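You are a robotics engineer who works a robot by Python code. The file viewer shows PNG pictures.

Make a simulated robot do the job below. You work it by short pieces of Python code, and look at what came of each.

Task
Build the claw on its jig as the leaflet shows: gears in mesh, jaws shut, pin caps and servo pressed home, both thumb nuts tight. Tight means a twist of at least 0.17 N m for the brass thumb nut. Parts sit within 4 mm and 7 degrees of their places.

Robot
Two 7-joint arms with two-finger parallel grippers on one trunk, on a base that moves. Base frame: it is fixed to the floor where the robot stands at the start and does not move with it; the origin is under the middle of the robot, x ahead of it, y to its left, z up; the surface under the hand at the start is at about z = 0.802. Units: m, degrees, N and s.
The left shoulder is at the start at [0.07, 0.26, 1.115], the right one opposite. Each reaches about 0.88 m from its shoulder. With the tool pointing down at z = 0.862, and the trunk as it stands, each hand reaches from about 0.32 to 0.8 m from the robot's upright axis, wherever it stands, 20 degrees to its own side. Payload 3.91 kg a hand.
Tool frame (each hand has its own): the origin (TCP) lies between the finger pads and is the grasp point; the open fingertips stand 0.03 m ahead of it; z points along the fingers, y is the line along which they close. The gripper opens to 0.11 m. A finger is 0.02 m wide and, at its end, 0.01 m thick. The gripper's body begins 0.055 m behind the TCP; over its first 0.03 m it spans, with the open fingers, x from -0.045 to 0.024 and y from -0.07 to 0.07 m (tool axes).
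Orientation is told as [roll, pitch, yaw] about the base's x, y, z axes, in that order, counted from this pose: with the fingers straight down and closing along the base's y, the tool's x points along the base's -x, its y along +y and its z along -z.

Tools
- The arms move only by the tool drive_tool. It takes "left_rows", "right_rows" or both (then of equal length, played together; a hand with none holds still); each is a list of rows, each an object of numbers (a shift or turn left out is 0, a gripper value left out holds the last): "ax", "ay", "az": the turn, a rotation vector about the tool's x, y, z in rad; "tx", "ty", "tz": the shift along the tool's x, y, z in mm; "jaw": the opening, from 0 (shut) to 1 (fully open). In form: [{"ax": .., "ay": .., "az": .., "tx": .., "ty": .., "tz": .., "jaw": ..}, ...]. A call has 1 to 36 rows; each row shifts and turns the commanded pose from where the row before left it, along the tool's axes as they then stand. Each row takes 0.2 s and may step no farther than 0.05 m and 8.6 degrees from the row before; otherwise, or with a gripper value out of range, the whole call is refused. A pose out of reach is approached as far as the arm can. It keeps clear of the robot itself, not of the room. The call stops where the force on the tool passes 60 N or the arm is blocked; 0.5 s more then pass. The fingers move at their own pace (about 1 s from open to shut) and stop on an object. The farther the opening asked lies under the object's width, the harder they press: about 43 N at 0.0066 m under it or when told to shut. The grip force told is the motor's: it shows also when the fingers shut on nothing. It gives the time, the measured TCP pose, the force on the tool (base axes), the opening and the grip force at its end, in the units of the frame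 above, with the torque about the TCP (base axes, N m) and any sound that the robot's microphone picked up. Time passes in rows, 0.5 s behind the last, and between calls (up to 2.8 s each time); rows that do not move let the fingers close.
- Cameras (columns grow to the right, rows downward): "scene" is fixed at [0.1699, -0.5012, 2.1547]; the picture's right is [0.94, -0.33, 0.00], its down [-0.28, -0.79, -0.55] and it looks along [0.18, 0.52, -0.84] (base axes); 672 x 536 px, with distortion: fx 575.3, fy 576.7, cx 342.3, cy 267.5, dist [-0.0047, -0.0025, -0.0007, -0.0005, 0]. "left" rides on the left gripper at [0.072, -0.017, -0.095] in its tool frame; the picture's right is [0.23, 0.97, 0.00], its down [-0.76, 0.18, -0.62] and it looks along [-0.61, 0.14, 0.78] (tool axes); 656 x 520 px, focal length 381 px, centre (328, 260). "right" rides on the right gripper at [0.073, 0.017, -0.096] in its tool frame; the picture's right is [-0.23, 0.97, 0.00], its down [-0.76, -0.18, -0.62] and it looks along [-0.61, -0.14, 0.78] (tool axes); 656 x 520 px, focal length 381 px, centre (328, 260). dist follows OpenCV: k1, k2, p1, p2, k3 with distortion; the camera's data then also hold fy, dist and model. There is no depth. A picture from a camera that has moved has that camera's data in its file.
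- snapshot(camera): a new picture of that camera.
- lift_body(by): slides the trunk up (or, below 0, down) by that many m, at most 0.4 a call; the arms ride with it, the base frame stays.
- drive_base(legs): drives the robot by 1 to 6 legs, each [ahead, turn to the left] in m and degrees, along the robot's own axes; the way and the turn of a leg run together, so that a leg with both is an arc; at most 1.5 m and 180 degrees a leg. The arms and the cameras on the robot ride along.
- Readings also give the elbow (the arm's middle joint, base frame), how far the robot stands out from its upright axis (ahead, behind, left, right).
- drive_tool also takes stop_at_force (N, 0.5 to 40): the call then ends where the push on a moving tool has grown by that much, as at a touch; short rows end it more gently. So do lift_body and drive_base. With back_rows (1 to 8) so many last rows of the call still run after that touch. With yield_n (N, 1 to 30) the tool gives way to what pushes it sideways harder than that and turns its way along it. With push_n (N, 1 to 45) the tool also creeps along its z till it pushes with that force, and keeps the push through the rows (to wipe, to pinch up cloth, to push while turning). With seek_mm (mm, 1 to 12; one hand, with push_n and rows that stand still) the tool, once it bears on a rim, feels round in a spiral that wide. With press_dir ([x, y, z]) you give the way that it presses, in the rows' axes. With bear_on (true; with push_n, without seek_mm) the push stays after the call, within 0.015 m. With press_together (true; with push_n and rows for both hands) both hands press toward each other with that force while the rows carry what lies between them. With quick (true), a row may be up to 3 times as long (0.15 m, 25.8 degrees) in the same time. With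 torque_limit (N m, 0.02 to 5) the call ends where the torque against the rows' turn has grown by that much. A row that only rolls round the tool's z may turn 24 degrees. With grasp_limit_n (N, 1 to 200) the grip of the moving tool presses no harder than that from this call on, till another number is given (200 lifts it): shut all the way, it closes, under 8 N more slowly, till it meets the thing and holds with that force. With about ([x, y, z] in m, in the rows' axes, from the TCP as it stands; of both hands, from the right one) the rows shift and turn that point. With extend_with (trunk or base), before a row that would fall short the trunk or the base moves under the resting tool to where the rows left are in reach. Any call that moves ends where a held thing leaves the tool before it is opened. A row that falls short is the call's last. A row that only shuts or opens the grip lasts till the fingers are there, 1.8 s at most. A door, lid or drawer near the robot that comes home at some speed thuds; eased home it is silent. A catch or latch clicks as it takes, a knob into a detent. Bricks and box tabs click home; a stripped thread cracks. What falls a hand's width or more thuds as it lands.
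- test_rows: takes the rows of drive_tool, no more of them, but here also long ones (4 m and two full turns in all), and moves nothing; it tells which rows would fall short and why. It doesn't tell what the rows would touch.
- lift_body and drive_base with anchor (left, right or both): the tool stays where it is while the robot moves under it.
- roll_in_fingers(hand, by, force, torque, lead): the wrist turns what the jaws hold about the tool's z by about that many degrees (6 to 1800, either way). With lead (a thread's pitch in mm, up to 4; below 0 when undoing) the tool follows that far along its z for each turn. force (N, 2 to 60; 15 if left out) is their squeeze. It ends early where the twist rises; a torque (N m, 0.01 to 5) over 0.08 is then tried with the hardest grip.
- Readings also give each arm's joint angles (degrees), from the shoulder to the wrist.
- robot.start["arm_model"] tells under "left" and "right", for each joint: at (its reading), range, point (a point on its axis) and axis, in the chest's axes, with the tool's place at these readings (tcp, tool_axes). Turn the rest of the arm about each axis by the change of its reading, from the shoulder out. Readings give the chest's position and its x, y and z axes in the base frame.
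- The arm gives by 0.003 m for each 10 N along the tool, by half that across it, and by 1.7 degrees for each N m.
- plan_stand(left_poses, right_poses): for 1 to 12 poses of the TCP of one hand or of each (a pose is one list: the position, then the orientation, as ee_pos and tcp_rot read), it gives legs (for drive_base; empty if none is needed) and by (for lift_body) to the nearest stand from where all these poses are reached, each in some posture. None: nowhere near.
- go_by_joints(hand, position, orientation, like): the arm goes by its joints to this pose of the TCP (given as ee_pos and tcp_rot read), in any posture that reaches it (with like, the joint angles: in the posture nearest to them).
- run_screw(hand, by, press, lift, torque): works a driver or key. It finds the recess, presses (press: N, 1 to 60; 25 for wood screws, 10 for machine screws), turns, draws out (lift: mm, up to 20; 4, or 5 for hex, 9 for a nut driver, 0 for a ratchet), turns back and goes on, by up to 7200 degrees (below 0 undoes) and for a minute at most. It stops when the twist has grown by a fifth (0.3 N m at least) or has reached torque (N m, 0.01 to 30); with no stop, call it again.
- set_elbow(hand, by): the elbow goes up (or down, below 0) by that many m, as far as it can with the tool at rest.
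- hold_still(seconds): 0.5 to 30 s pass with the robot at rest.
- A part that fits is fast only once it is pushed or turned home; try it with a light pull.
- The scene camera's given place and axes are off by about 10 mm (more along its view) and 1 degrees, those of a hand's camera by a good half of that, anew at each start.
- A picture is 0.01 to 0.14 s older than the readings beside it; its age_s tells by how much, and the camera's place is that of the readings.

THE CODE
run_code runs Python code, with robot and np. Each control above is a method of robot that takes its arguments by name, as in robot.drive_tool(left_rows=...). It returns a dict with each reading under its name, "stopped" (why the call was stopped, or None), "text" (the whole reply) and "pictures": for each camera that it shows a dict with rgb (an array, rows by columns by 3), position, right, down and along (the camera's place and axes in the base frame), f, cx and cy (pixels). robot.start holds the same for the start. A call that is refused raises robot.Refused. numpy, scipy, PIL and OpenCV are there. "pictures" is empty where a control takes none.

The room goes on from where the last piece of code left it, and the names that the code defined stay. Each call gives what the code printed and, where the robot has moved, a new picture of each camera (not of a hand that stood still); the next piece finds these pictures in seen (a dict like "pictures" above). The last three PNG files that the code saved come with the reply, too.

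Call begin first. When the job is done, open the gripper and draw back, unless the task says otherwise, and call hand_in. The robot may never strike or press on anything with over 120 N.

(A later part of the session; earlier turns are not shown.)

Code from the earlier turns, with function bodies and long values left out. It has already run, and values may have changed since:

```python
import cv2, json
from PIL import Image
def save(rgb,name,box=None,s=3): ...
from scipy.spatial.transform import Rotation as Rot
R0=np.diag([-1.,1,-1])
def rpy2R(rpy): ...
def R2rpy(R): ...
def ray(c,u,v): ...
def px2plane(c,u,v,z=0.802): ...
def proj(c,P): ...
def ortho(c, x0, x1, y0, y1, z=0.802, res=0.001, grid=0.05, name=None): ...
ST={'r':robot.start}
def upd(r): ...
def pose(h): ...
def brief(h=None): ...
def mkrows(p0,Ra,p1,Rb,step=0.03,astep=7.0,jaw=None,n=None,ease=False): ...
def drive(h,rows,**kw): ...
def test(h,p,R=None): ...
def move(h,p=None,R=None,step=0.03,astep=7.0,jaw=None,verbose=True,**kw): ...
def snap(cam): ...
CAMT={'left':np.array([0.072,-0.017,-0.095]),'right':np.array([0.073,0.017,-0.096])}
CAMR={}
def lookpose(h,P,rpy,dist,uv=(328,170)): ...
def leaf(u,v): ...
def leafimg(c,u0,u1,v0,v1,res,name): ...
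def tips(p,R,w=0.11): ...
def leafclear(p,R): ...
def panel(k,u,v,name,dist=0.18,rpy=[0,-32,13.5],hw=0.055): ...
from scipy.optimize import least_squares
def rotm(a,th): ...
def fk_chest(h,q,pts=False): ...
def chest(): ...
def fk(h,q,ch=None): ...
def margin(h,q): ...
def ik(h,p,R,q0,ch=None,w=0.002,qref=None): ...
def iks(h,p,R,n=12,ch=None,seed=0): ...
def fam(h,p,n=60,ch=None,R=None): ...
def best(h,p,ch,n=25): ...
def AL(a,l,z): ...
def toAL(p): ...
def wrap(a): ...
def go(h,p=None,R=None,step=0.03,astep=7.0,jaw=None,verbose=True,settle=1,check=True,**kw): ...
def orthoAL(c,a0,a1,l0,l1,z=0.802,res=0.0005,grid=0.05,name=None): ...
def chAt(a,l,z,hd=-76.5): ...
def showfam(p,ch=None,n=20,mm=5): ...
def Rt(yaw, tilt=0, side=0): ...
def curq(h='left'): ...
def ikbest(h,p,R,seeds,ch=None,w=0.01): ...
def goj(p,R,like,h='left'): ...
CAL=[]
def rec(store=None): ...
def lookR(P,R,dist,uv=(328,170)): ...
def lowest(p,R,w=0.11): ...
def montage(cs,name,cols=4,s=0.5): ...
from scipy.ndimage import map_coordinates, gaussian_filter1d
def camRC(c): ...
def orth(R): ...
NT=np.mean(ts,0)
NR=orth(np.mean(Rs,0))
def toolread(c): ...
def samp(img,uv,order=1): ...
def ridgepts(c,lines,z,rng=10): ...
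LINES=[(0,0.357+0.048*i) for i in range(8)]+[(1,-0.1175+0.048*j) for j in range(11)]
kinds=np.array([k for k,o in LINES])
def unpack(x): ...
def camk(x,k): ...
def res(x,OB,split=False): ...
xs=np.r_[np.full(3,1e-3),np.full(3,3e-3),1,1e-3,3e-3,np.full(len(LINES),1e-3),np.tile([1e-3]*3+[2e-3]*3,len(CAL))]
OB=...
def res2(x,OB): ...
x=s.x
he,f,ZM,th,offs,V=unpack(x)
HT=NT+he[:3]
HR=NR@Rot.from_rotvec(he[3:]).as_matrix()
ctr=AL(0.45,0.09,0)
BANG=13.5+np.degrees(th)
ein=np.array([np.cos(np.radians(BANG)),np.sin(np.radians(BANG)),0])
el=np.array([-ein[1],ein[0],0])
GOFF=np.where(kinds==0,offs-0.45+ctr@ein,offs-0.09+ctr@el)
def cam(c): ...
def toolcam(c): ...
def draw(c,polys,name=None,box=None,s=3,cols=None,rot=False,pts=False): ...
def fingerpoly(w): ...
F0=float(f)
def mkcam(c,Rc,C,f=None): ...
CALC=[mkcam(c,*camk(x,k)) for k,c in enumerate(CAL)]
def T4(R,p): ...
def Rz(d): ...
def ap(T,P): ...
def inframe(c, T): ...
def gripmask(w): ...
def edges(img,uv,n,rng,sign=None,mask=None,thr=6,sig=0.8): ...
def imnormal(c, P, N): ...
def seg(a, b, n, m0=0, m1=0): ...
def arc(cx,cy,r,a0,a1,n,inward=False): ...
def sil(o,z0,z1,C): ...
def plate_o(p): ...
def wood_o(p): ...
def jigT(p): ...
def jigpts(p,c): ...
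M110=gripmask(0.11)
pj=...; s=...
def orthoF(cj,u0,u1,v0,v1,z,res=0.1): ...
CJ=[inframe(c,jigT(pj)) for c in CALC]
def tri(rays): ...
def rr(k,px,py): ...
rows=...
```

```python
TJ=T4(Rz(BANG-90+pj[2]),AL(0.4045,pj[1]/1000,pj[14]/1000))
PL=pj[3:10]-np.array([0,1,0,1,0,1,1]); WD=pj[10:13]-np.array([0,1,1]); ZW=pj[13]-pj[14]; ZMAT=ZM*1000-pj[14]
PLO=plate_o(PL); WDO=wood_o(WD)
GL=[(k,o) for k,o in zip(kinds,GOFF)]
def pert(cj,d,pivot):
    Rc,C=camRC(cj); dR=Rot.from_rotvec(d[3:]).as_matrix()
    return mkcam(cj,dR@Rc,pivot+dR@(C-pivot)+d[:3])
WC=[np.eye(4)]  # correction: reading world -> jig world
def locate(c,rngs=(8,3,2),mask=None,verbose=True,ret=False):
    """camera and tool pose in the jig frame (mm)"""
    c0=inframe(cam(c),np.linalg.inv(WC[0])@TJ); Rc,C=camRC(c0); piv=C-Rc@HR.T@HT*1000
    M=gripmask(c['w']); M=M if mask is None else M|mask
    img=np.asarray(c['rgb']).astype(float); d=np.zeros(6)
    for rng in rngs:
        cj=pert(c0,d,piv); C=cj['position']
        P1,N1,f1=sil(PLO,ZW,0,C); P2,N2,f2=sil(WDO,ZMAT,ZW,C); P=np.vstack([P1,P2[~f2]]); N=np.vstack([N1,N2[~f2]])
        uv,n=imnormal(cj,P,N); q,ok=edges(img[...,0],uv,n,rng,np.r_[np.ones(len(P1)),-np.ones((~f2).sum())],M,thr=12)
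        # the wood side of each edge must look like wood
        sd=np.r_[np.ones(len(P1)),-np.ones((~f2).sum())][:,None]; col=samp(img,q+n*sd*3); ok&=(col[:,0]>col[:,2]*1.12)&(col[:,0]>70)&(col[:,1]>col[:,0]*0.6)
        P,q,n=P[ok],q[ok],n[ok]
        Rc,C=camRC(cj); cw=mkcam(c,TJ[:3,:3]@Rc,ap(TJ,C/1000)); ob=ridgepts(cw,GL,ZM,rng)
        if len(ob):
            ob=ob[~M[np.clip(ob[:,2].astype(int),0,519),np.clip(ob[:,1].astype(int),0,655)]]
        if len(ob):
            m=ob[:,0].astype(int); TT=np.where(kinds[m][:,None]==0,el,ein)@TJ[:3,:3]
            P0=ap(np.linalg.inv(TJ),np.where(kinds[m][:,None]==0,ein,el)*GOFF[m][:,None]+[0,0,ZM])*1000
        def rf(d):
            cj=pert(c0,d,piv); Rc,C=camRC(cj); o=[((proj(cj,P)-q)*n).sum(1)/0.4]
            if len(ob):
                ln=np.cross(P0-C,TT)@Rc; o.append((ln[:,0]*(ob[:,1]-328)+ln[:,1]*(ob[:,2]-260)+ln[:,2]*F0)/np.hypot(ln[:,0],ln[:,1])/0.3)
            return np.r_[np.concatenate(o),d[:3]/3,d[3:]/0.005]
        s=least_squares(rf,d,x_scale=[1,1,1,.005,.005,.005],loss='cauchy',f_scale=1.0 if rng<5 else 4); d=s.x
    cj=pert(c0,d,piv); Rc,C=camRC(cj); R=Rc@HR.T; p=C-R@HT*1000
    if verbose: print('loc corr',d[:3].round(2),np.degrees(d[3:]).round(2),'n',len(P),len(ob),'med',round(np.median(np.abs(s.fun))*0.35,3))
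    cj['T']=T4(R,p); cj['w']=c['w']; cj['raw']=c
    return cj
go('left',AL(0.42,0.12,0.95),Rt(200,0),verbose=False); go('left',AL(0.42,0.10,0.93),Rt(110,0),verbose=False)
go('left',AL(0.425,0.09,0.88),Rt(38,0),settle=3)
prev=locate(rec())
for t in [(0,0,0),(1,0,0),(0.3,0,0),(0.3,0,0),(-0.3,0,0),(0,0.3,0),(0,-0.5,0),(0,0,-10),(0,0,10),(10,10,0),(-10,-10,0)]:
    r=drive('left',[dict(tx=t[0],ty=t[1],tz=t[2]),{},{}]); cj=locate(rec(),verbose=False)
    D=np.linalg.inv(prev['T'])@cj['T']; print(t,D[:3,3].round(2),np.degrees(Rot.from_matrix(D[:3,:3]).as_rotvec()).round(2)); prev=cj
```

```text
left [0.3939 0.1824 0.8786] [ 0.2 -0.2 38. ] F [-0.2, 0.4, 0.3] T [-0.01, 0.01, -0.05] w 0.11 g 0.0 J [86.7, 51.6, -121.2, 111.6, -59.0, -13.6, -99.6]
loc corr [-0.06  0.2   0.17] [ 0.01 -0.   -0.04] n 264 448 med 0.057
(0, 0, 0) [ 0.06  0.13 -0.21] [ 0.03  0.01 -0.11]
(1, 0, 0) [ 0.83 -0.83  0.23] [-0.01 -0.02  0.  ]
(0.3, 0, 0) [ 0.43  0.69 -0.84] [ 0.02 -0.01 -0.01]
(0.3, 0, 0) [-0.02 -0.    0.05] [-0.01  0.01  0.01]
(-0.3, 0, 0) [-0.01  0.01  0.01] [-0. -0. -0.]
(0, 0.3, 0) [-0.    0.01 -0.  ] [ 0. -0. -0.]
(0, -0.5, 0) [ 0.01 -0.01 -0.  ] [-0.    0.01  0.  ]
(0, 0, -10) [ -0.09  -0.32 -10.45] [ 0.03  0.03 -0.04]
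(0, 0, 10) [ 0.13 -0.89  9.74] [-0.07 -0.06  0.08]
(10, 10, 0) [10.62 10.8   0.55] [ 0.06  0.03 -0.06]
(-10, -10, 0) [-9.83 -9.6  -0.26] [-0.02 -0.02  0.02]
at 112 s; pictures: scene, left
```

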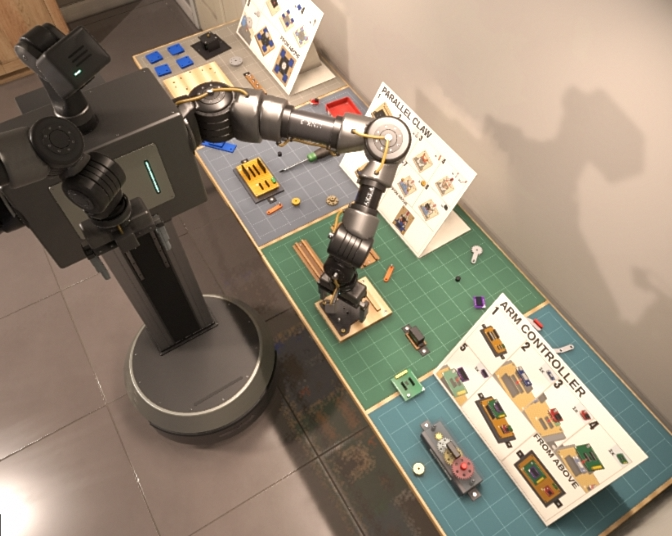

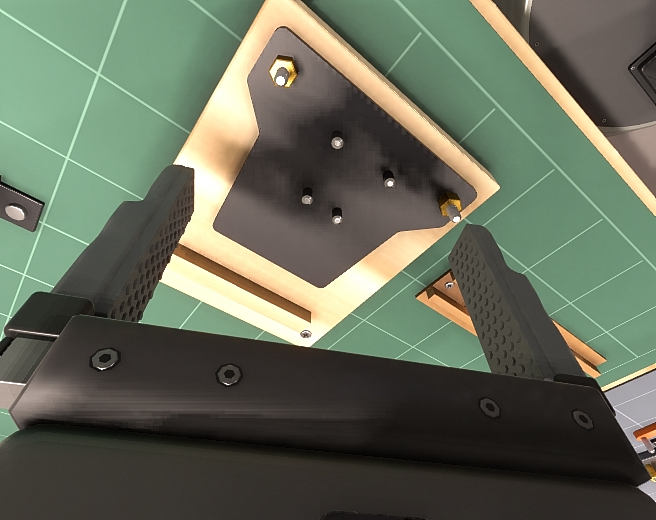

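```python
ref=prev['T']; cum=np.zeros(3)
def trial(rows,label):
    global cum
    r=drive('left',rows); cum=cum+np.sum([[q.get('tx',0),q.get('ty',0),q.get('tz',0)] for q in rows],0)
    cj=locate(rec(),verbose=False); D=np.linalg.inv(ref)@cj['T']
    print(label,'cmd',cum.round(2),'err',(D[:3,3]-cum).round(2),np.degrees(Rot.from_matrix(D[:3,:3]).as_rotvec()).round(2),curq())
for dx in (0,0,0,0.3,0.3,0.3):
    trial([dict(tz=-8,tx=dx),{},{}]+[dict(tz=2)]*4+[{},{}],'updown')
for i in range(6): trial([dict(tz=-1),{},{}],'up1')
for i in range(6): trial([dict(tz=1),{},{}],'dn1')
for i in range(6): trial([dict(ty=0.5),{},{}],'y.5')
```

```text
updown cmd [0. 0. 0.] err [-0.7   0.59  0.23] [-0.01 -0.   -0.01] [  86.2   51.6 -120.2  111.7  -59.7  -13.8  -99.3]
updown cmd [0. 0. 0.] err [-0.58  0.12  0.48] [-0.02  0.01  0.01] [  86.1   51.6 -120.   111.6  -59.8  -13.7  -99.5]
updown cmd [0. 0. 0.] err [-0.3 -0.3  0.8] [-0.02 -0.    0.01] [  85.9   51.6 -119.8  111.4  -59.9  -13.7  -99.6]
updown cmd [0.3 0.  0. ] err [-1.35 -0.07  0.04] [0.   0.02 0.01] [  86.9   51.5 -121.1  111.8  -59.3  -13.5  -99.3]
updown cmd [0.6 0.  0. ] err [-0.26  0.49  0.48] [ 0.   -0.01  0.01] [  86.7   51.3 -120.8  111.8  -59.4  -13.6  -99.1]
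updown cmd [0.9 0.  0. ] err [-1.17 -0.16  0.06] [0.   0.01 0.01] [  86.7   51.4 -120.6  111.7  -59.6  -13.5  -99.2]
up1 cmd [ 0.9  0.  -1. ] err [-1.12 -0.35  0.17] [ 0.01  0.03 -0.01] [  86.8   51.5 -120.6  111.8  -59.6  -13.5  -99.2]
up1 cmd [ 0.9  0.  -2. ] err [-0.75  0.29  0.4 ] [ 0.01  0.03 -0.04] [  86.9   51.5 -120.5  112.   -59.8  -13.5  -98.9]
up1 cmd [ 0.9  0.  -3. ] err [-0.64  0.13  0.47] [ 0.01  0.02 -0.01] [  87.    51.5 -120.5  112.1  -59.9  -13.4  -98.9]
up1 cmd [ 0.9  0.  -4. ] err [-0.74 -0.07  0.63] [ 0.01  0.02 -0.02] [  87.1   51.6 -120.5  112.1  -60.   -13.3  -98.9]
up1 cmd [ 0.9  0.  -5. ] err [-0.87 -0.3   0.55] [ 0.    0.02 -0.01] [  87.2   51.6 -120.4  112.2  -60.1  -13.2  -98.8]
up1 cmd [ 0.9  0.  -6. ] err [-1.03 -0.42 -0.31] [ 0.    0.02 -0.02] [  87.5   51.7 -120.4  112.4  -60.4  -13.1  -98.7]
dn1 cmd [ 0.9  0.  -5. ] err [-0.68 -0.49  0.41] [ 0.01  0.02 -0.  ] [  87.2   51.6 -120.4  112.2  -60.2  -13.2  -98.9]
dn1 cmd [ 0.9  0.  -4. ] err [-0.9  -0.68  0.71] [ 0.    0.02 -0.01] [  87.    51.6 -120.4  112.   -60.   -13.3  -99. ]
dn1 cmd [ 0.9  0.  -3. ] err [-0.91 -0.8   0.88] [-0.    0.02  0.  ] [  86.9   51.5 -120.4  111.9  -59.9  -13.3  -99.1]
dn1 cmd [ 0.9  0.  -2. ] err [-0.89 -0.76 -0.17] [ 0.    0.02 -0.01] [  86.9   51.5 -120.4  111.9  -59.9  -13.3  -99.1]
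dn1 cmd [ 0.9  0.  -1. ] err [-1.07 -1.02  0.56] [-0.    0.01  0.  ] [  86.6   51.5 -120.4  111.6  -59.7  -13.4  -99.3]
dn1 cmd [0.9 0.  0. ] err [-1.13 -1.12  0.85] [-0.01  0.   -0.  ] [  86.5   51.4 -120.4  111.4  -59.6  -13.5  -99.5]
y.5 cmd [0.9 0.5 0. ] err [-0.6  -0.92  0.96] [ 0.01  0.02 -0.01] [  86.4   51.4 -120.4  111.5  -59.6  -13.6  -99.3]
y.5 cmd [0.9 1.  0. ] err [-1.01 -0.14  1.2 ] [ 0.01  0.02 -0.01] [  86.4   51.5 -120.4  111.8  -59.6  -13.8  -99.2]
y.5 cmd [0.9 1.5 0. ] err [-1.02 -0.68  1.19] [ 0.    0.02 -0.01] [  86.4   51.5 -120.4  111.8  -59.6  -13.8  -99.2]
y.5 cmd [0.9 2.  0. ] err [-0.51 -0.56  0.33] [ 0.02  0.02 -0.02] [  86.5   51.4 -120.4  112.   -59.7  -13.8  -99. ]
y.5 cmd [0.9 2.5 0. ] err [-0.86  0.15  0.54] [ 0.02  0.02 -0.01] [  86.4   51.5 -120.4  112.2  -59.7  -14.   -98.9]
y.5 cmd [0.9 3.  0. ] err [-0.88 -0.58  0.76] [-0.    0.02 -0.01] [  86.4   51.5 -120.4  112.1  -59.7  -13.9  -98.9]
at 136 s; pictures: scene
```

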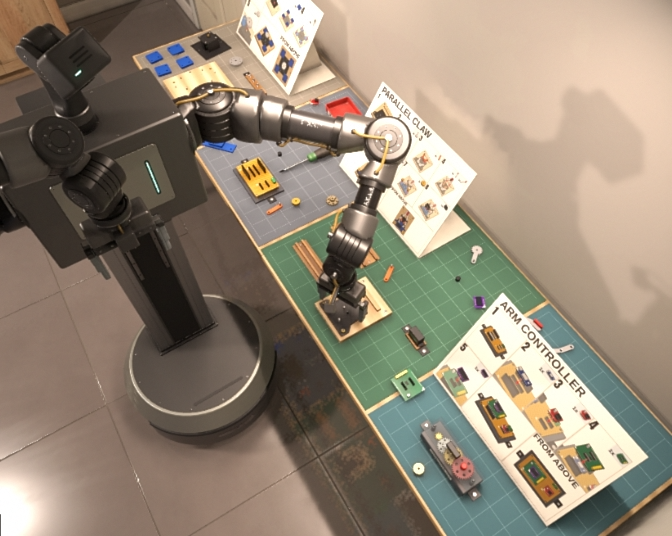

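```python
def basepose():
    x_,y_,hd=ST['r']['robot x, y, heading']; p=np.array([x_,y_,0]); return p@ein,p@el,wrap(hd-(BANG-90))
def drive_to(l,a=0.06):
    a0,l0,h0=basepose(); d=l0-l   # ahead = -l
    if abs(d)<0.005: return
    want=np.clip(np.degrees(np.arctan((a-a0)/d)),-14,14)
    legs=[[d,0]]
    if abs(np.radians(want-h0)*d)>0.012: legs=[[0,float(want-h0)],[float(d/np.cos(np.radians(want))),0]]+([[0,float(-want)]] if abs(want)>2.5 else [])
    r=upd(robot.drive_base(legs=[[float(u),float(v)] for u,v in legs])); print('base',np.round(basepose(),3),r['stopped'])
go('left',AL(0.52,0.16,0.98),Rt(100,0))
drive_to(0.98)
go('left',AL(0.62,0.77,0.93),Rt(134,10),settle=3)
c=rec(); orthoAL(cam(c),0.35,0.85,0.5,1.0,z=0.805,res=0.0005,name='a.png');
```

```text
left [0.4718 0.2724 0.979 ] [  0.2   0.4 100.1] F [-0.6, 0.3, 0.4] T [-0.01, -0.02, 0.0] w 0.11 g 0.1 J [100.2, 76.1, -115.7, 125.6, -75.3, -7.3, -46.4]
base [ 0.06   0.983 -1.517] None
left [0.4306 0.8892 0.9299] [ -0.1   9.9 133.9] F [0.8, -0.1, 0.1] T [0.02, 0.01, -0.02] w 0.11 g 0.0 J [95.2, 111.9, -120.1, 129.4, -63.9, -24.5, -45.4]
at 145 s; pictures: scene, right, left, a.png
```

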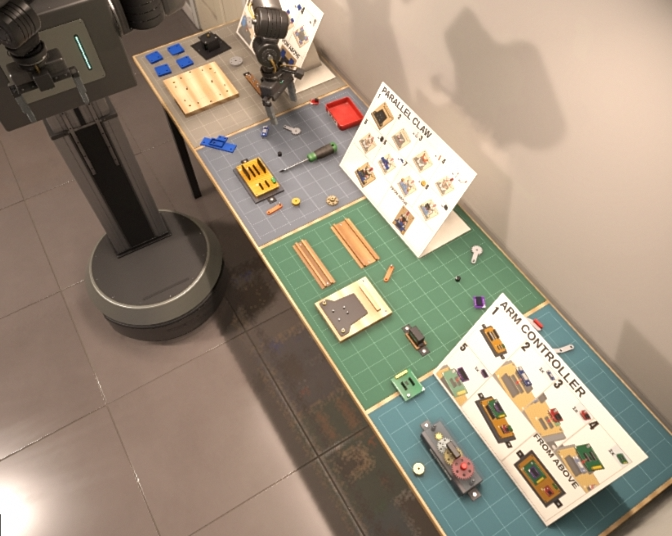

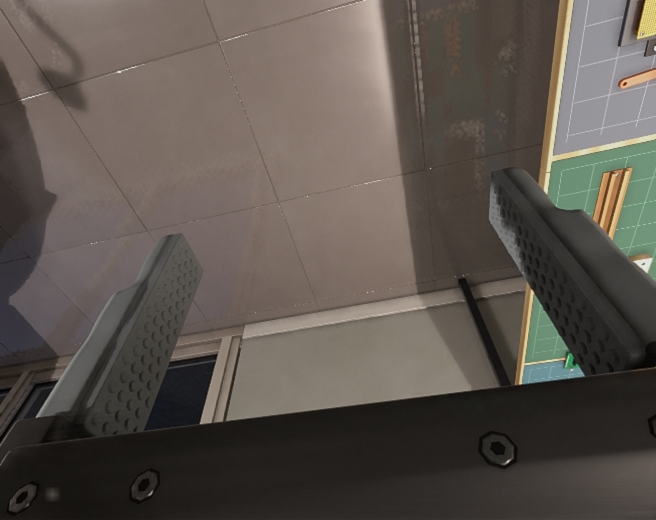

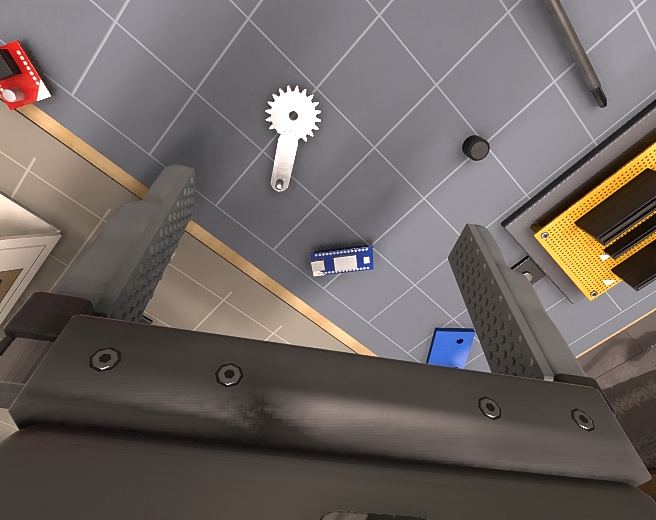

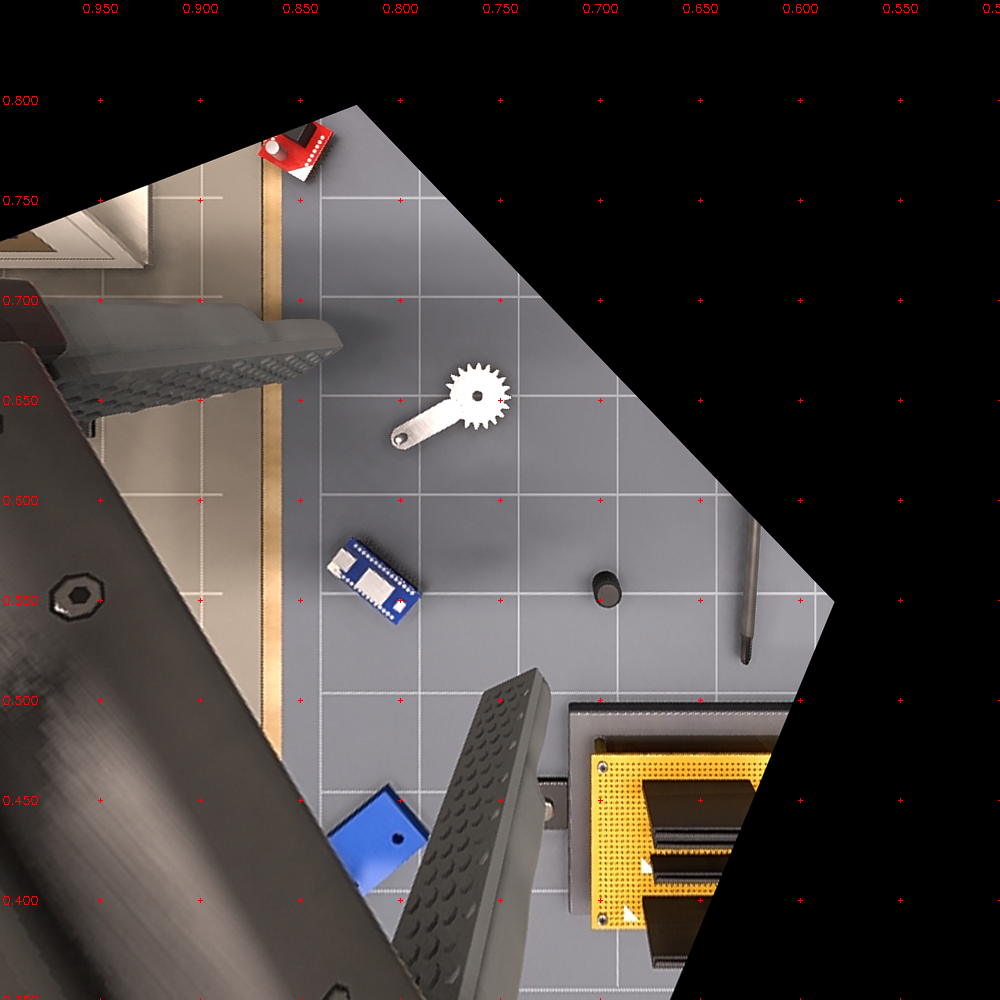

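```python
TB=T4(Rz(BANG),np.array([0,0,ZM]))   # bench frame: x=a, y=l, z above the mat
MATS={'green':dict(oa=353.3,ol=-118.65,l0=-118,l1=380),'grey':dict(oa=353.3,ol=440.0,l0=440,l1=840),'blue':dict(oa=353.3,ol=-600,l0=-600,l1=-200)}
def gridobs(cb,mat,rng,M):
    img=np.asarray(cb['rgb']).astype(float); out=[]; m=MATS[mat]
    L=[(0,m['oa']+50*i) for i in range(11)]+[(1,m['ol']+50*j) for j in range(int((m['l1']-m['l0']+5)//50)+1)]
    for kind,off in L:
        s=np.arange(m['l0']+4,m['l1']-4,2.) if kind==0 else np.arange(358,890,2.)
        P=np.c_[np.full_like(s,off),s,0*s] if kind==0 else np.c_[s,np.full_like(s,off),0*s]; T=np.array([0,1.,0]) if kind==0 else np.array([1.,0,0])
        dep=(P-cb['position'])@cb['along']; P=P[(dep>50)&(dep<380)]
        if not len(P): continue
        uv=proj(cb,P); t=proj(cb,P+T*.1)-uv; t/=np.linalg.norm(t,axis=1)[:,None]; n=np.c_[-t[:,1],t[:,0]]
        ok=(uv[:,0]>8)&(uv[:,0]<648)&(uv[:,1]>8)&(uv[:,1]<400); ok[ok]&=~M[uv[ok,1].astype(int),uv[ok,0].astype(int)]
        uv,t,n,P=uv[ok],t[ok],n[ok],P[ok]
        if not len(uv): continue
        d=np.arange(-rng-5,rng+5.01,0.25)
        g=np.mean([samp(img.mean(-1),uv[:,None]+n[:,None]*d[None,:,None]+t[:,None]*k) for k in(-1.5,0,1.5)],0)
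        resp=-gaussian_filter1d(g,5,axis=1,order=2)*25; i=np.arange(len(uv)); j=20+np.argmax(resp[:,20:-20],1)
        a,b,cc=resp[i,j-1],resp[i,j],resp[i,j+1]; dd=d[j]+0.125*(a-cc)/np.minimum(a-2*b+cc,-1e-9)
        ok=(b>4)&(b>a)&(b>cc)&(np.abs(g[i,j-18]-g[i,j+18])<7)
        out.append(np.c_[P,np.tile(T,(len(P),1)),uv+n*dd[:,None]][ok])
    return np.vstack(out) if out else np.zeros((0,8))
def gridloc(c,mat,rngs=(10,3),verbose=True):
    c0=inframe(cam(c),TB); Rc,C=camRC(c0); piv=C-Rc@HR.T@HT*1000; M=gripmask(c['w']); d=np.zeros(6)
    for rng in rngs:
        ob=gridobs(pert(c0,d,piv),mat,rng,M)
        def rf(d):
            Rc,C=camRC(pert(c0,d,piv)); ln=np.cross(ob[:,:3]-C,ob[:,3:6])@Rc
            return np.r_[(ln[:,0]*(ob[:,6]-328)+ln[:,1]*(ob[:,7]-260)+ln[:,2]*F0)/np.hypot(ln[:,0],ln[:,1])/0.3,d[:3]/3,d[3:]/0.005]
        s=least_squares(rf,d,x_scale=[1,1,1,.005,.005,.005],loss='cauchy',f_scale=1.0 if rng<5 else 5); d=s.x
    cb=pert(c0,d,piv); Rc,C=camRC(cb); R=Rc@HR.T; cb['T']=T4(R,C-R@HT*1000); cb['w']=c['w']; cb['raw']=c; cb['d']=d
    if verbose: print('grid corr',d[:3].round(2),np.degrees(d[3:]).round(2),'n',len(ob),'med',round(np.median(np.abs(s.fun))*0.3,3))
    return cb
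GV=[gridloc(c,'grey')]
G0=AL(0.645,0.775,0.806)
for yaw,tilt,dist in [(132,0,0.19),(132,25,0.185),(222,-10,0.185),(45,10,0.185)][:3]:
    R=Rt(yaw,tilt); p=lookR(G0,R,dist,(328,180)); print(lowest(p,R)); assert lowest(p,R)>0.825
    go('left',p,R,settle=3,verbose=False); GV.append(gridloc(rec(),'grey'))
TG=T4(Rz(119-90),np.array([652,762,0.]))
def sub(cb,T):
    Rc,C=camRC(cb); return mkcam(cb,T[:3,:3].T@Rc,T[:3,:3].T@(C-T[:3,3]))
Image.fromarray(np.hstack([orthoF(sub(cb,TG),-22,22,-22,62,5,0.1) for cb in GV[1:]])).save('a.png')
```

```text
grid corr [ 0.95 -0.92 -0.83] [-0.08 -0.08 -0.01] n 811 med 0.035
0.8410991952516575
grid corr [ 0.31 -1.28 -0.27] [ 0.01 -0.01 -0.03] n 566 med 0.045
0.8294237346607871
grid corr [ 0.34 -0.72  0.15] [ 0.05 -0.12  0.09] n 569 med 0.028
0.8345344789361638
grid corr [ 0.9  -1.42 -0.21] [ 0.03 -0.04  0.2 ] n 691 med 0.038
at 152 s; pictures: scene, left, a.png
```

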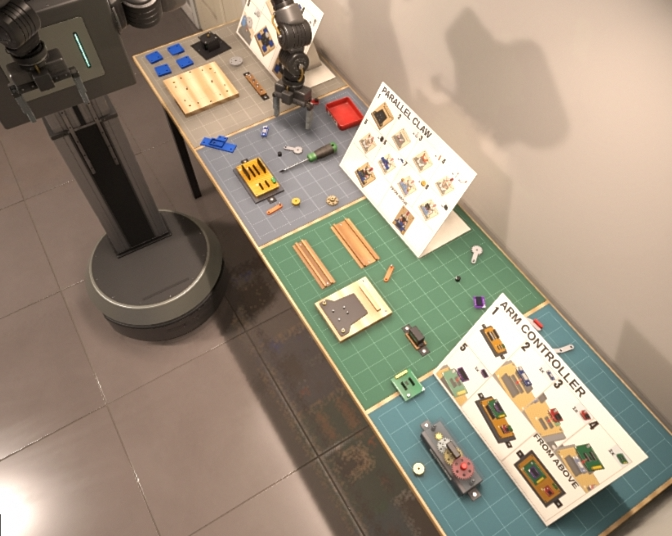

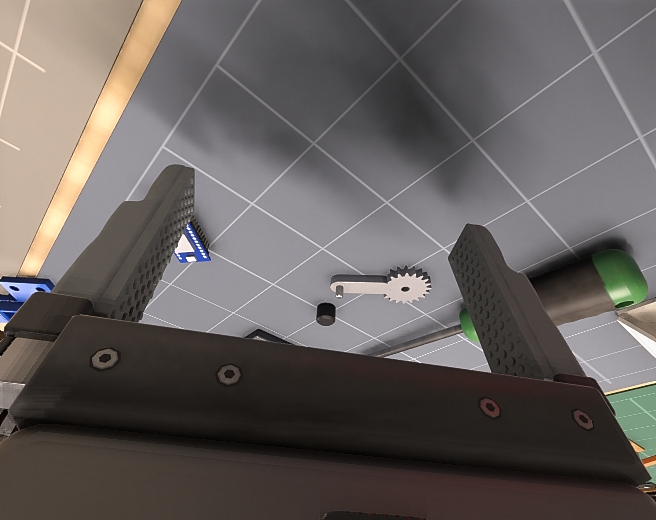

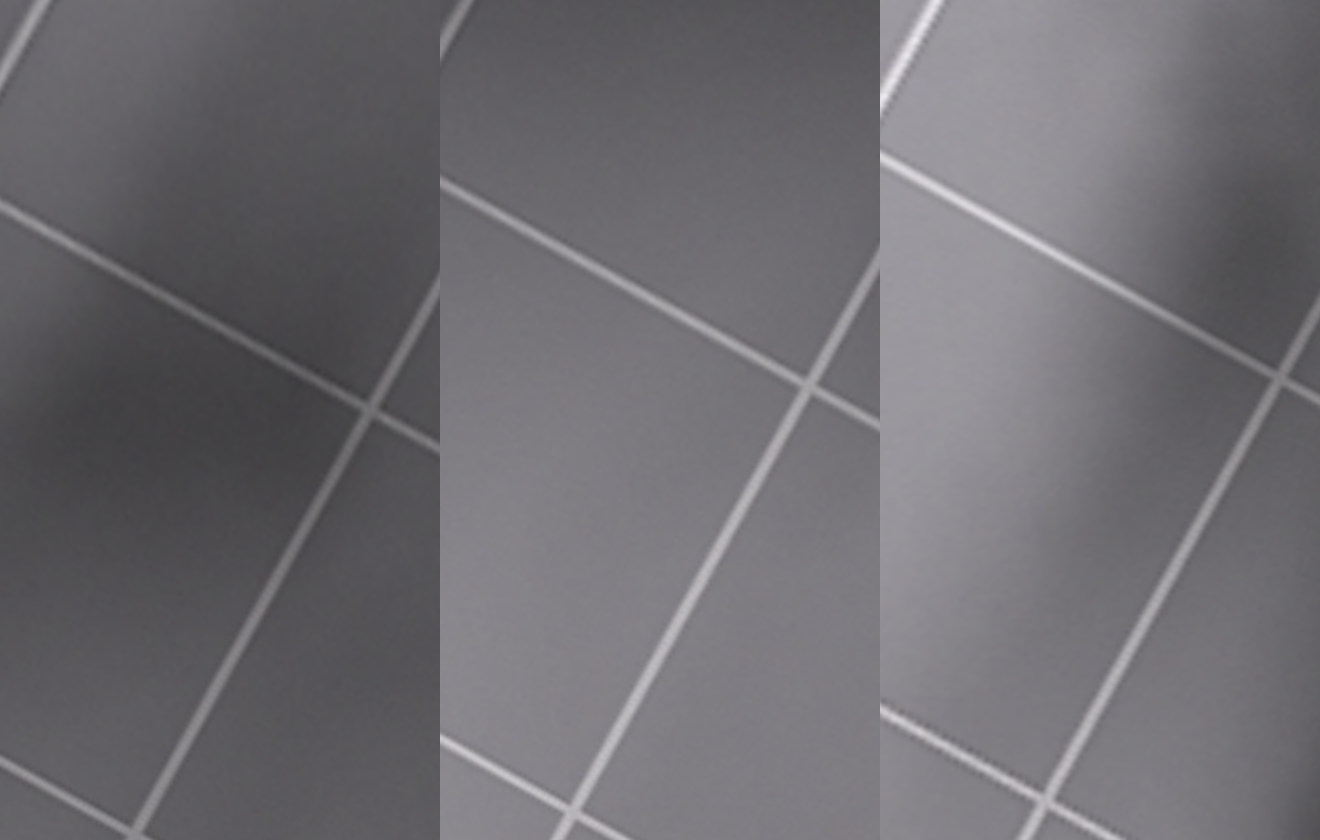

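```python
montage([g['raw'] for g in GV],'a.png',2,1)
for g in GV: print(g['T'][:3,3].round(1),g['raw']['q'],g['raw']['age_s'])
print(ST['r']['text'])
cb=GV[-1]
Image.fromarray(orthoF(cb,480,800,560,900,3,0.4)).save('b.png')
```

```text
[619.7 769.5 128. ] [  95.2  111.9 -120.1  129.4  -63.9  -24.5  -45.4] 0.102
[647.  770.4  69.2] [  89.1  101.7 -128.7  113.1  -52.4  -14.3  -53.6] 0.113
[630.5 795.3  59. ] [  76.4  107.4 -146.1  123.8    4.   -35.7  -78.6] 0.092
[656.  777.6  65.7] [  68.   101.8 -118.1  107.1  -35.7    0.1   30.3] 0.113
clock: 151.6
left_ee_pos: [0.4641, 0.905, 0.8673]
left_tcp_rot: [-0.1, -10.1, -137.7]
left_wrist_force: [-0.6, -0.1, -0.3]
left_mean force: [0.32, -0.23, 0.37]
left_torque: [-0.05, -0.05, 0.0]
left_width: 0.11
left_finger_force: 0.0
left_joint angles: [68.0, 101.8, -118.1, 107.1, -35.7, 0.1, 30.3]
left_elbow: [0.465, 1.0838, 1.3093]
right_ee_pos: [-0.1268, 0.6585, 1.2916]
right_tcp_rot: [0.1, -0.4, -78.2]
right_wrist_force: [-0.7, 0.7, 0.1]
right_mean force: [-0.18, -0.21, -0.3]
right_torque: [0.01, 0.0, 0.0]
right_width: 0.11
right_finger_force: 0.0
right_joint angles: [141.2, 8.2, -91.9, 123.9, -60.7, 43.4, -143.2]
right_elbow: [-0.3759, 0.6094, 1.5998]
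left joints allow a turn about the tool's z of: [200.0, -140.0]
trunk travel left (down, up): [-0.809, 0.131]
robot x, y, heading: [-0.1617, 0.9716, -78.6]
stands out: [0.385, 0.284, 0.696, 0.351]
chest position: [-0.1624, 0.9696, 1.3033]
chest axes: [[0.207, -0.9783, 0.0001], [0.9783, 0.207, -0.0002], [0.0002, 0.0001, 1.0]]
at 152 s; pictures: a.png, b.png
```

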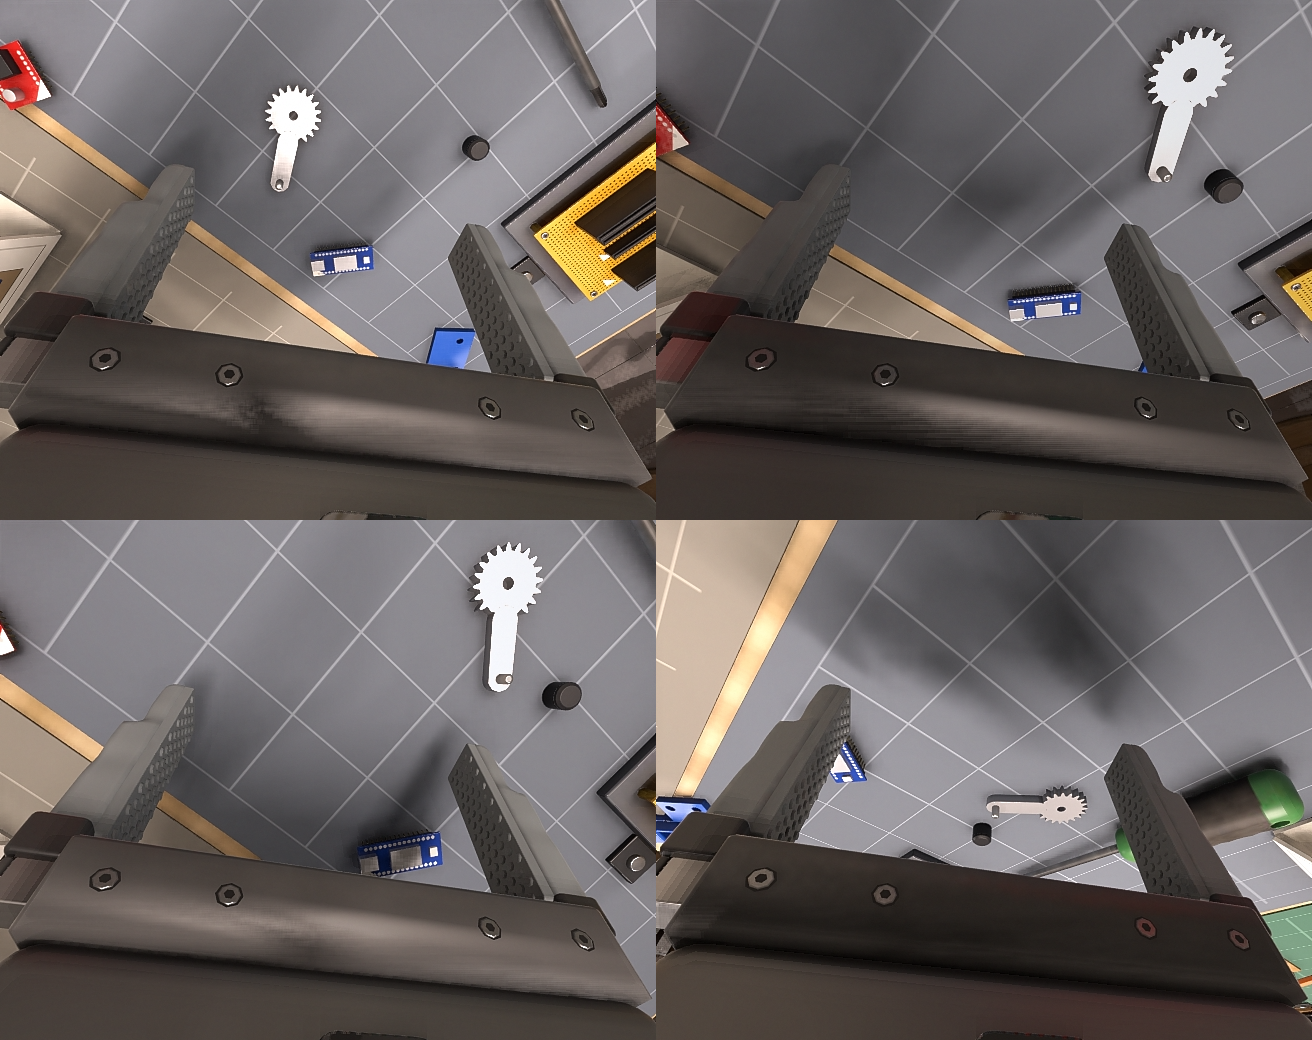

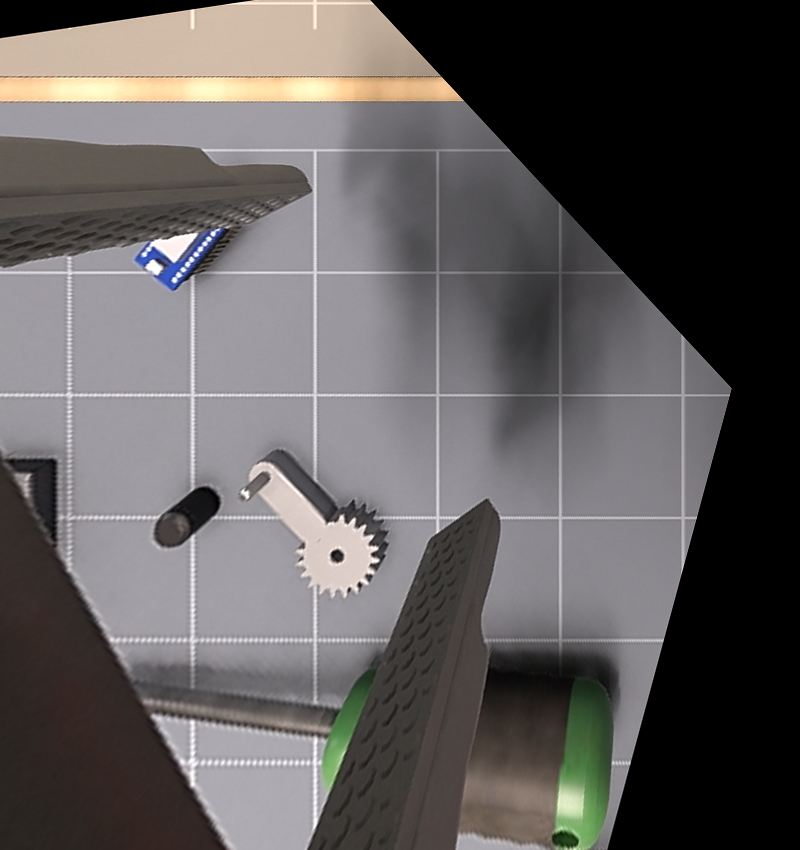

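```python
TG=T4(Rz(132.5-90),np.array([616,677,0.]))
Image.fromarray(np.hstack([orthoF(sub(cb,TG),-22,22,-22,62,5,0.1) for cb in GV[1:]])).save('a.png')
```

```text
at 152 s; pictures: a.png
```

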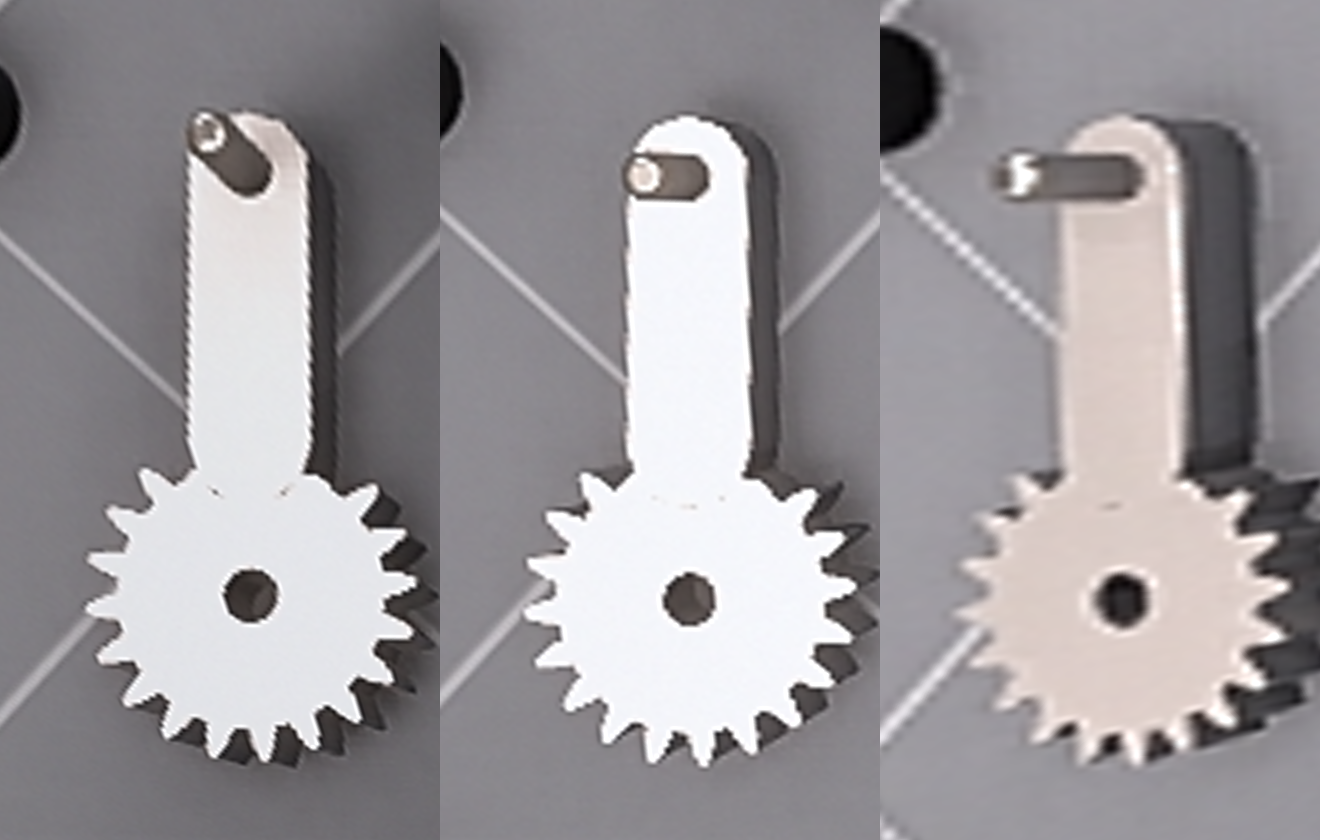

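```python
def gear_o(p):
    rh,hw,L,ph,w14,w16=p; O=[arc(0,0,rh,0,348,30,True)]
    for k in range(20):
        a=ph+18*k
        if abs(wrap(a-90))<36: continue
        R=Rz(a)[:2,:2]
        for s_ in (seg((14,-w14),(15.8,-w16),3),seg((15.8,w16),(14,w14),3)):
            O.append(np.c_[s_[:,:2]@R.T,s_[:,2:]@R.T])
    O+=[seg((hw,18),(hw,L),20),arc(0,L,hw,10,170,12),seg((-hw,L),(-hw,18),20)]
    return np.vstack(O)
def withz(o,z): return np.c_[o[:,:2],np.full(len(o),float(z)),o[:,2:4]]
def dT(d): return T4(Rot.from_rotvec(d[3:]).as_matrix(),d[:3])
def meas(cp,mod,rng,mask,sign,chan=None,thr=5):
    img=np.asarray(cp['rgb']).astype(float); N=np.c_[mod[:,3:5],np.zeros(len(mod))]
    uv,n=imnormal(cp,mod[:,:3],N)
    g=img if sign is None and chan is None else (img.mean(-1) if chan is None else img@np.array(chan))
    q,ok=edges(g,uv,n,rng,sign,mask,thr=thr); return q,n,ok
def fitpart(cs,T,mod,sig=(5,5,1e-3,1e-5,1e-5,0.1),rngs=(5,2.5,1.5),sign=-1,chan=None,masks=None,verbose=True,thr=5):
    """cs: cameras (mm) in a common frame, T: part->frame. mod: array or function of the camera place in the part frame"""
    if isinstance(cs,dict): cs=[cs]
    masks=masks or [gripmask(c['w']) for c in cs]; sig=np.array(sig,float); d=np.zeros(6)
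    for rng in rngs:
        OBS=[]
        for c,M in zip(cs,masks):
            cp=sub(c,T@dT(d)); m=mod(cp['position']) if callable(mod) else mod
            q,n,ok=meas(cp,m,rng,M,sign,chan,thr); OBS.append((m[ok,:3],q[ok],n[ok]))
        def rf(e):
            Tp=T@dT(e*sig); return np.r_[np.concatenate([((proj(c,ap(Tp,P))-q)*n).sum(1) for c,(P,q,n) in zip(cs,OBS)])/0.3,e*0.7]
        s=least_squares(rf,d/sig,loss='cauchy',f_scale=max(1,rng*0.8)); d=s.x*sig
    if verbose: print('fit d',d[:3].round(2),np.degrees(d[3:]).round(2),'n',[len(o[0]) for o in OBS],'med px',round(np.median(np.abs(s.fun[:-6]))*0.3,3))
    return T@dT(d)
def ang(T): return np.degrees(np.arctan2(T[1,0],T[0,0]))
pg=np.array([2.7,6,42,4.5,1.1,0.5,5])
TG=TG@T4(Rz(0.6),[3,2.2,0])
TG=fitpart(GV[1:],TG,withz(gear_o(pg[:6]),5))
for it in range(2):
    OBS=[meas(sub(c,TG),withz(gear_o(pg[:6]),pg[6]),1.5,M110,-1) for c in GV[1:]]
    def rg_(v):
        Tp=TG@T4(Rz(v[2]),[v[0],v[1],0]); P=ap(Tp,withz(gear_o(v[3:9]),v[9])[:,:3])
        return np.concatenate([((proj(c,P)-q)*n).sum(1)[ok] for c,(q,n,ok) in zip(GV[1:],OBS)])
    s=least_squares(rg_,np.r_[0,0,0,pg],loss='cauchy',f_scale=0.3); pg=s.x[3:]; TG=TG@T4(Rz(s.x[2]),[s.x[0],s.x[1],0]); print(s.x.round(2),np.median(np.abs(s.fun)))
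print(TG[:3,3],ang(TG)+90)
GEAR=withz(gear_o(pg[:6]),5)
def showfit(c,T,mod,name=None,s=5,pad=25,extra=[],rot=True):
    m=mod(sub(c,T)['position']) if callable(mod) else mod
    P=ap(T,m[:,:3]); uv=proj(c,P); box=(int(uv[:,0].min()-pad),int(uv[:,1].min()-pad),int(uv[:,0].max()+pad),int(uv[:,1].max()+pad))
    return draw(c,[P]+extra,name,box,s,cols=[(255,0,0)]+[(0,255,0)]*len(extra),pts=True,rot=rot)
showfit(GV[2],TG,GEAR,'a.png');
# pin top
def oray(cp,u,v,z): o=cp['position']; return o,np.array([u,v,z])-o
TG0=T4(Rz(132.5-90),np.array([616,677,0.]))
P,e=tri([oray(sub(GV[1],TG0),-22+20.7,62-13.1,5),oray(sub(GV[2],TG0),-22+20.5,62-17.6,5),oray(sub(GV[3],TG0),-22+13.6,62-17.6,5)]); print(ap(np.linalg.inv(TG)@TG0,P),e)
```

```text
fit d [-0.06  0.05  0.  ] [ 0.    0.   -0.33] n [177, 178, 174] med px 0.374
[ 0.53  0.    0.02  2.61  6.   41.89  4.55  1.24  0.71  5.91] 0.11117092067420874
[-0.    0.    0.    2.62  6.   41.9   4.55  1.24  0.72  5.9 ] 0.10528130333881272
[617.0326 681.0105   0.0007] 132.79751544440197
[-0.0058 42.1256 13.3441] [0.17, 0.17, 0.11]
at 152 s; pictures: a.png
```

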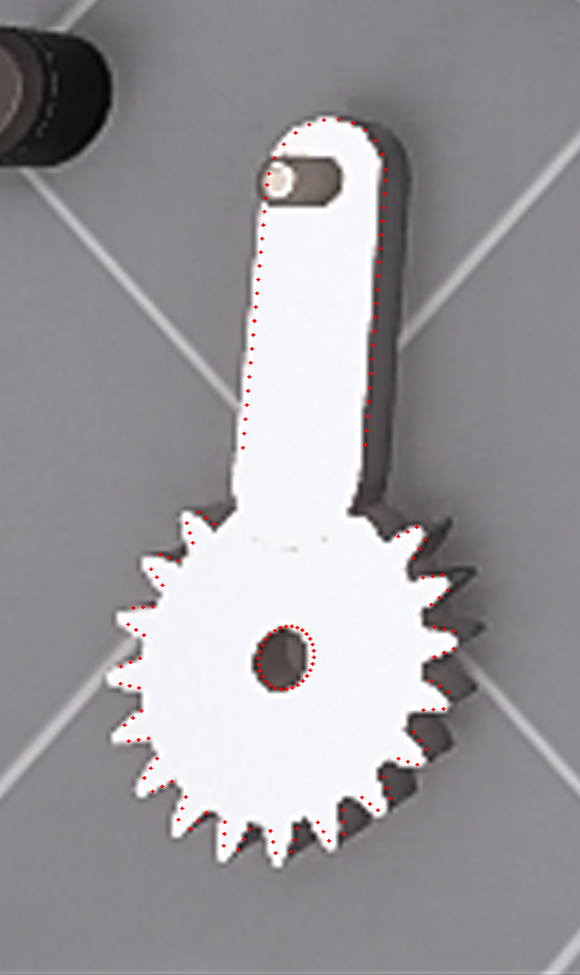

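```python
GEAR=withz(gear_o(pg[:6]),5.9)
def tcam(c): 
    t=mkcam(c,HR,HT*1000); t['w']=c['w']; return t
tc=tcam(CAL[7])
ims=[]
for y0,y1 in((45,90),(-90,-45)):
    Y,Z=np.meshgrid(np.arange(y0,y1,0.08),np.arange(-25,38,0.08)); uv=proj(tc,np.stack([np.full_like(Y,10),Y,Z],-1)).astype(np.float32)
    im=cv2.remap(np.asarray(tc['rgb']),uv[...,0],uv[...,1],cv2.INTER_CUBIC); im=(255*(im/255.)**0.6).astype(np.uint8)
    for y in range(int(y0),int(y1),5):
        for z in range(-25,38,5): cv2.circle(im,(int((y-y0)/.08),int((z+25)/.08)),2,(255,0,0) if abs(y)==55 or z==30 else (0,255,255),-1)
    ims.append(im)
Image.fromarray(np.hstack(ims)).save('a.png')
```

```text
at 152 s; pictures: a.png
```

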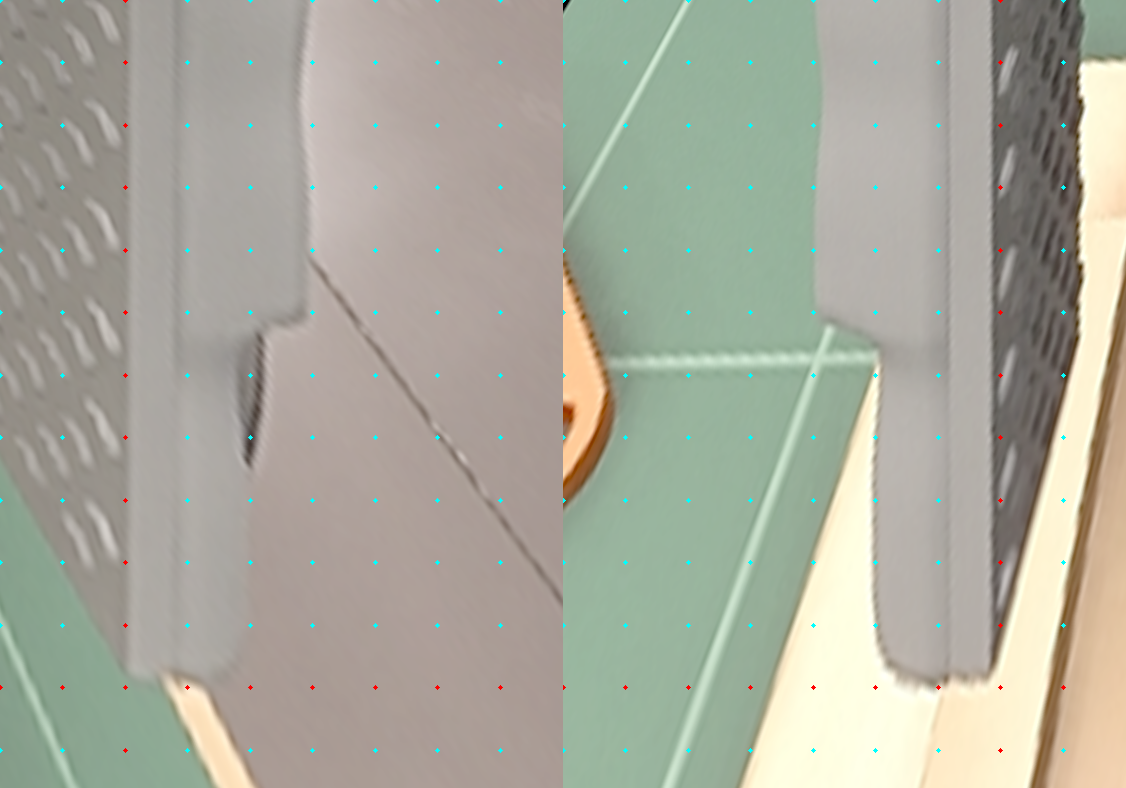

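```python
inv=np.linalg.inv
def toolT(x_,y_,ztip,dirdeg):
    """tool pose (mm) in a z-up frame; the tool's -x points along dirdeg, fingertips at ztip"""
    return T4(Rz(dirdeg)@R0,[x_,y_,ztip+30])
def W(TF,T): return ap(TF,T[:3,3]/1000),TF[:3,:3]@T[:3,:3]
def jawto(w,h='left',n=1,**kw):
    r=drive(h,[dict(jaw=float(np.clip(w/110,0,1)))]*n+[{}],**kw); return r
def relmove(D,step=10.,settle=2,astep=5,**kw):
    rows=mkrows(np.zeros(3),np.eye(3),D[:3,3]/1000,D[:3,:3],step/1000,astep)
    return drive('left',rows+[{}]*settle,**kw)
def errs(cur,tgt):
    e=tgt[:3,3]-cur[:3,3]; a=np.degrees(Rot.from_matrix(tgt[:3,:3]@cur[:3,:3].T).as_rotvec()); return e,a
def servo(loc,tgt,tol=0.3,ztol=0.5,n=8,gain=0.7,verbose=True,cur=None):
    for i in range(n+1):
        c=cur if (i==0 and cur is not None) else loc(rec()); T=tgt(c) if callable(tgt) else tgt
        e,a=errs(c['T'],T)
        if verbose: print('  err',e.round(2),a.round(2),'F',ST['r'].get('left_mean force'))
        if (np.hypot(e[0],e[1])<tol and abs(e[2])<ztol and np.abs(a).max()<0.25) or i==n: break
        g=1.0 if np.linalg.norm(e)>1.5 else gain
        Tn=T4(Rot.from_rotvec(np.radians(a)).as_matrix()@c['T'][:3,:3],c['T'][:3,3]+g*e)
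        r=relmove(inv(c['T'])@Tn)
        if r['stopped']: print('STOP',r['stopped']); break
    return c
lgrey=lambda c: gridloc(c,'grey',verbose=False)
g=ap(TG,[0,31,0]); tg=toolT(g[0],g[1],30,ang(TG)+90)
go('left',ST['r']['left_ee_pos']+np.array([0,0,0.03]),verbose=False)
go('left',*W(TB,toolT(g[0],g[1],55,ang(TG)+90)),jaw=26/110)
cb=servo(lgrey,tg,0.5,1,3)
T2=fitpart(cb,TG,GEAR); print(T2[:3,3],ang(T2)+90); showfit(cb,T2,GEAR,'a.png');
```

```text
left [0.4227 0.8216 0.8849] [  0.    0.  145.8] F [1.7, 0.2, 0.1] T [0.03, -0.01, 0.0] w 0.0264 g 0.1 J [63.7, 90.1, -99.2, 117.1, -57.7, -15.3, -23.5]
  err [ -0.78  -0.58 -24.35] [-0.1   0.13 -0.07] F None
  err [-0.07  0.16  0.55] [-0.13  0.11 -0.18] F [0.39, 0.08, 0.06]
fit d [ 0.05  0.05 -0.  ] [-0.   -0.    0.04] n [176] med px 0.083
[617.0358 681.0829   0.0007] 132.8425066934846
at 157 s; pictures: scene, left, a.png
```

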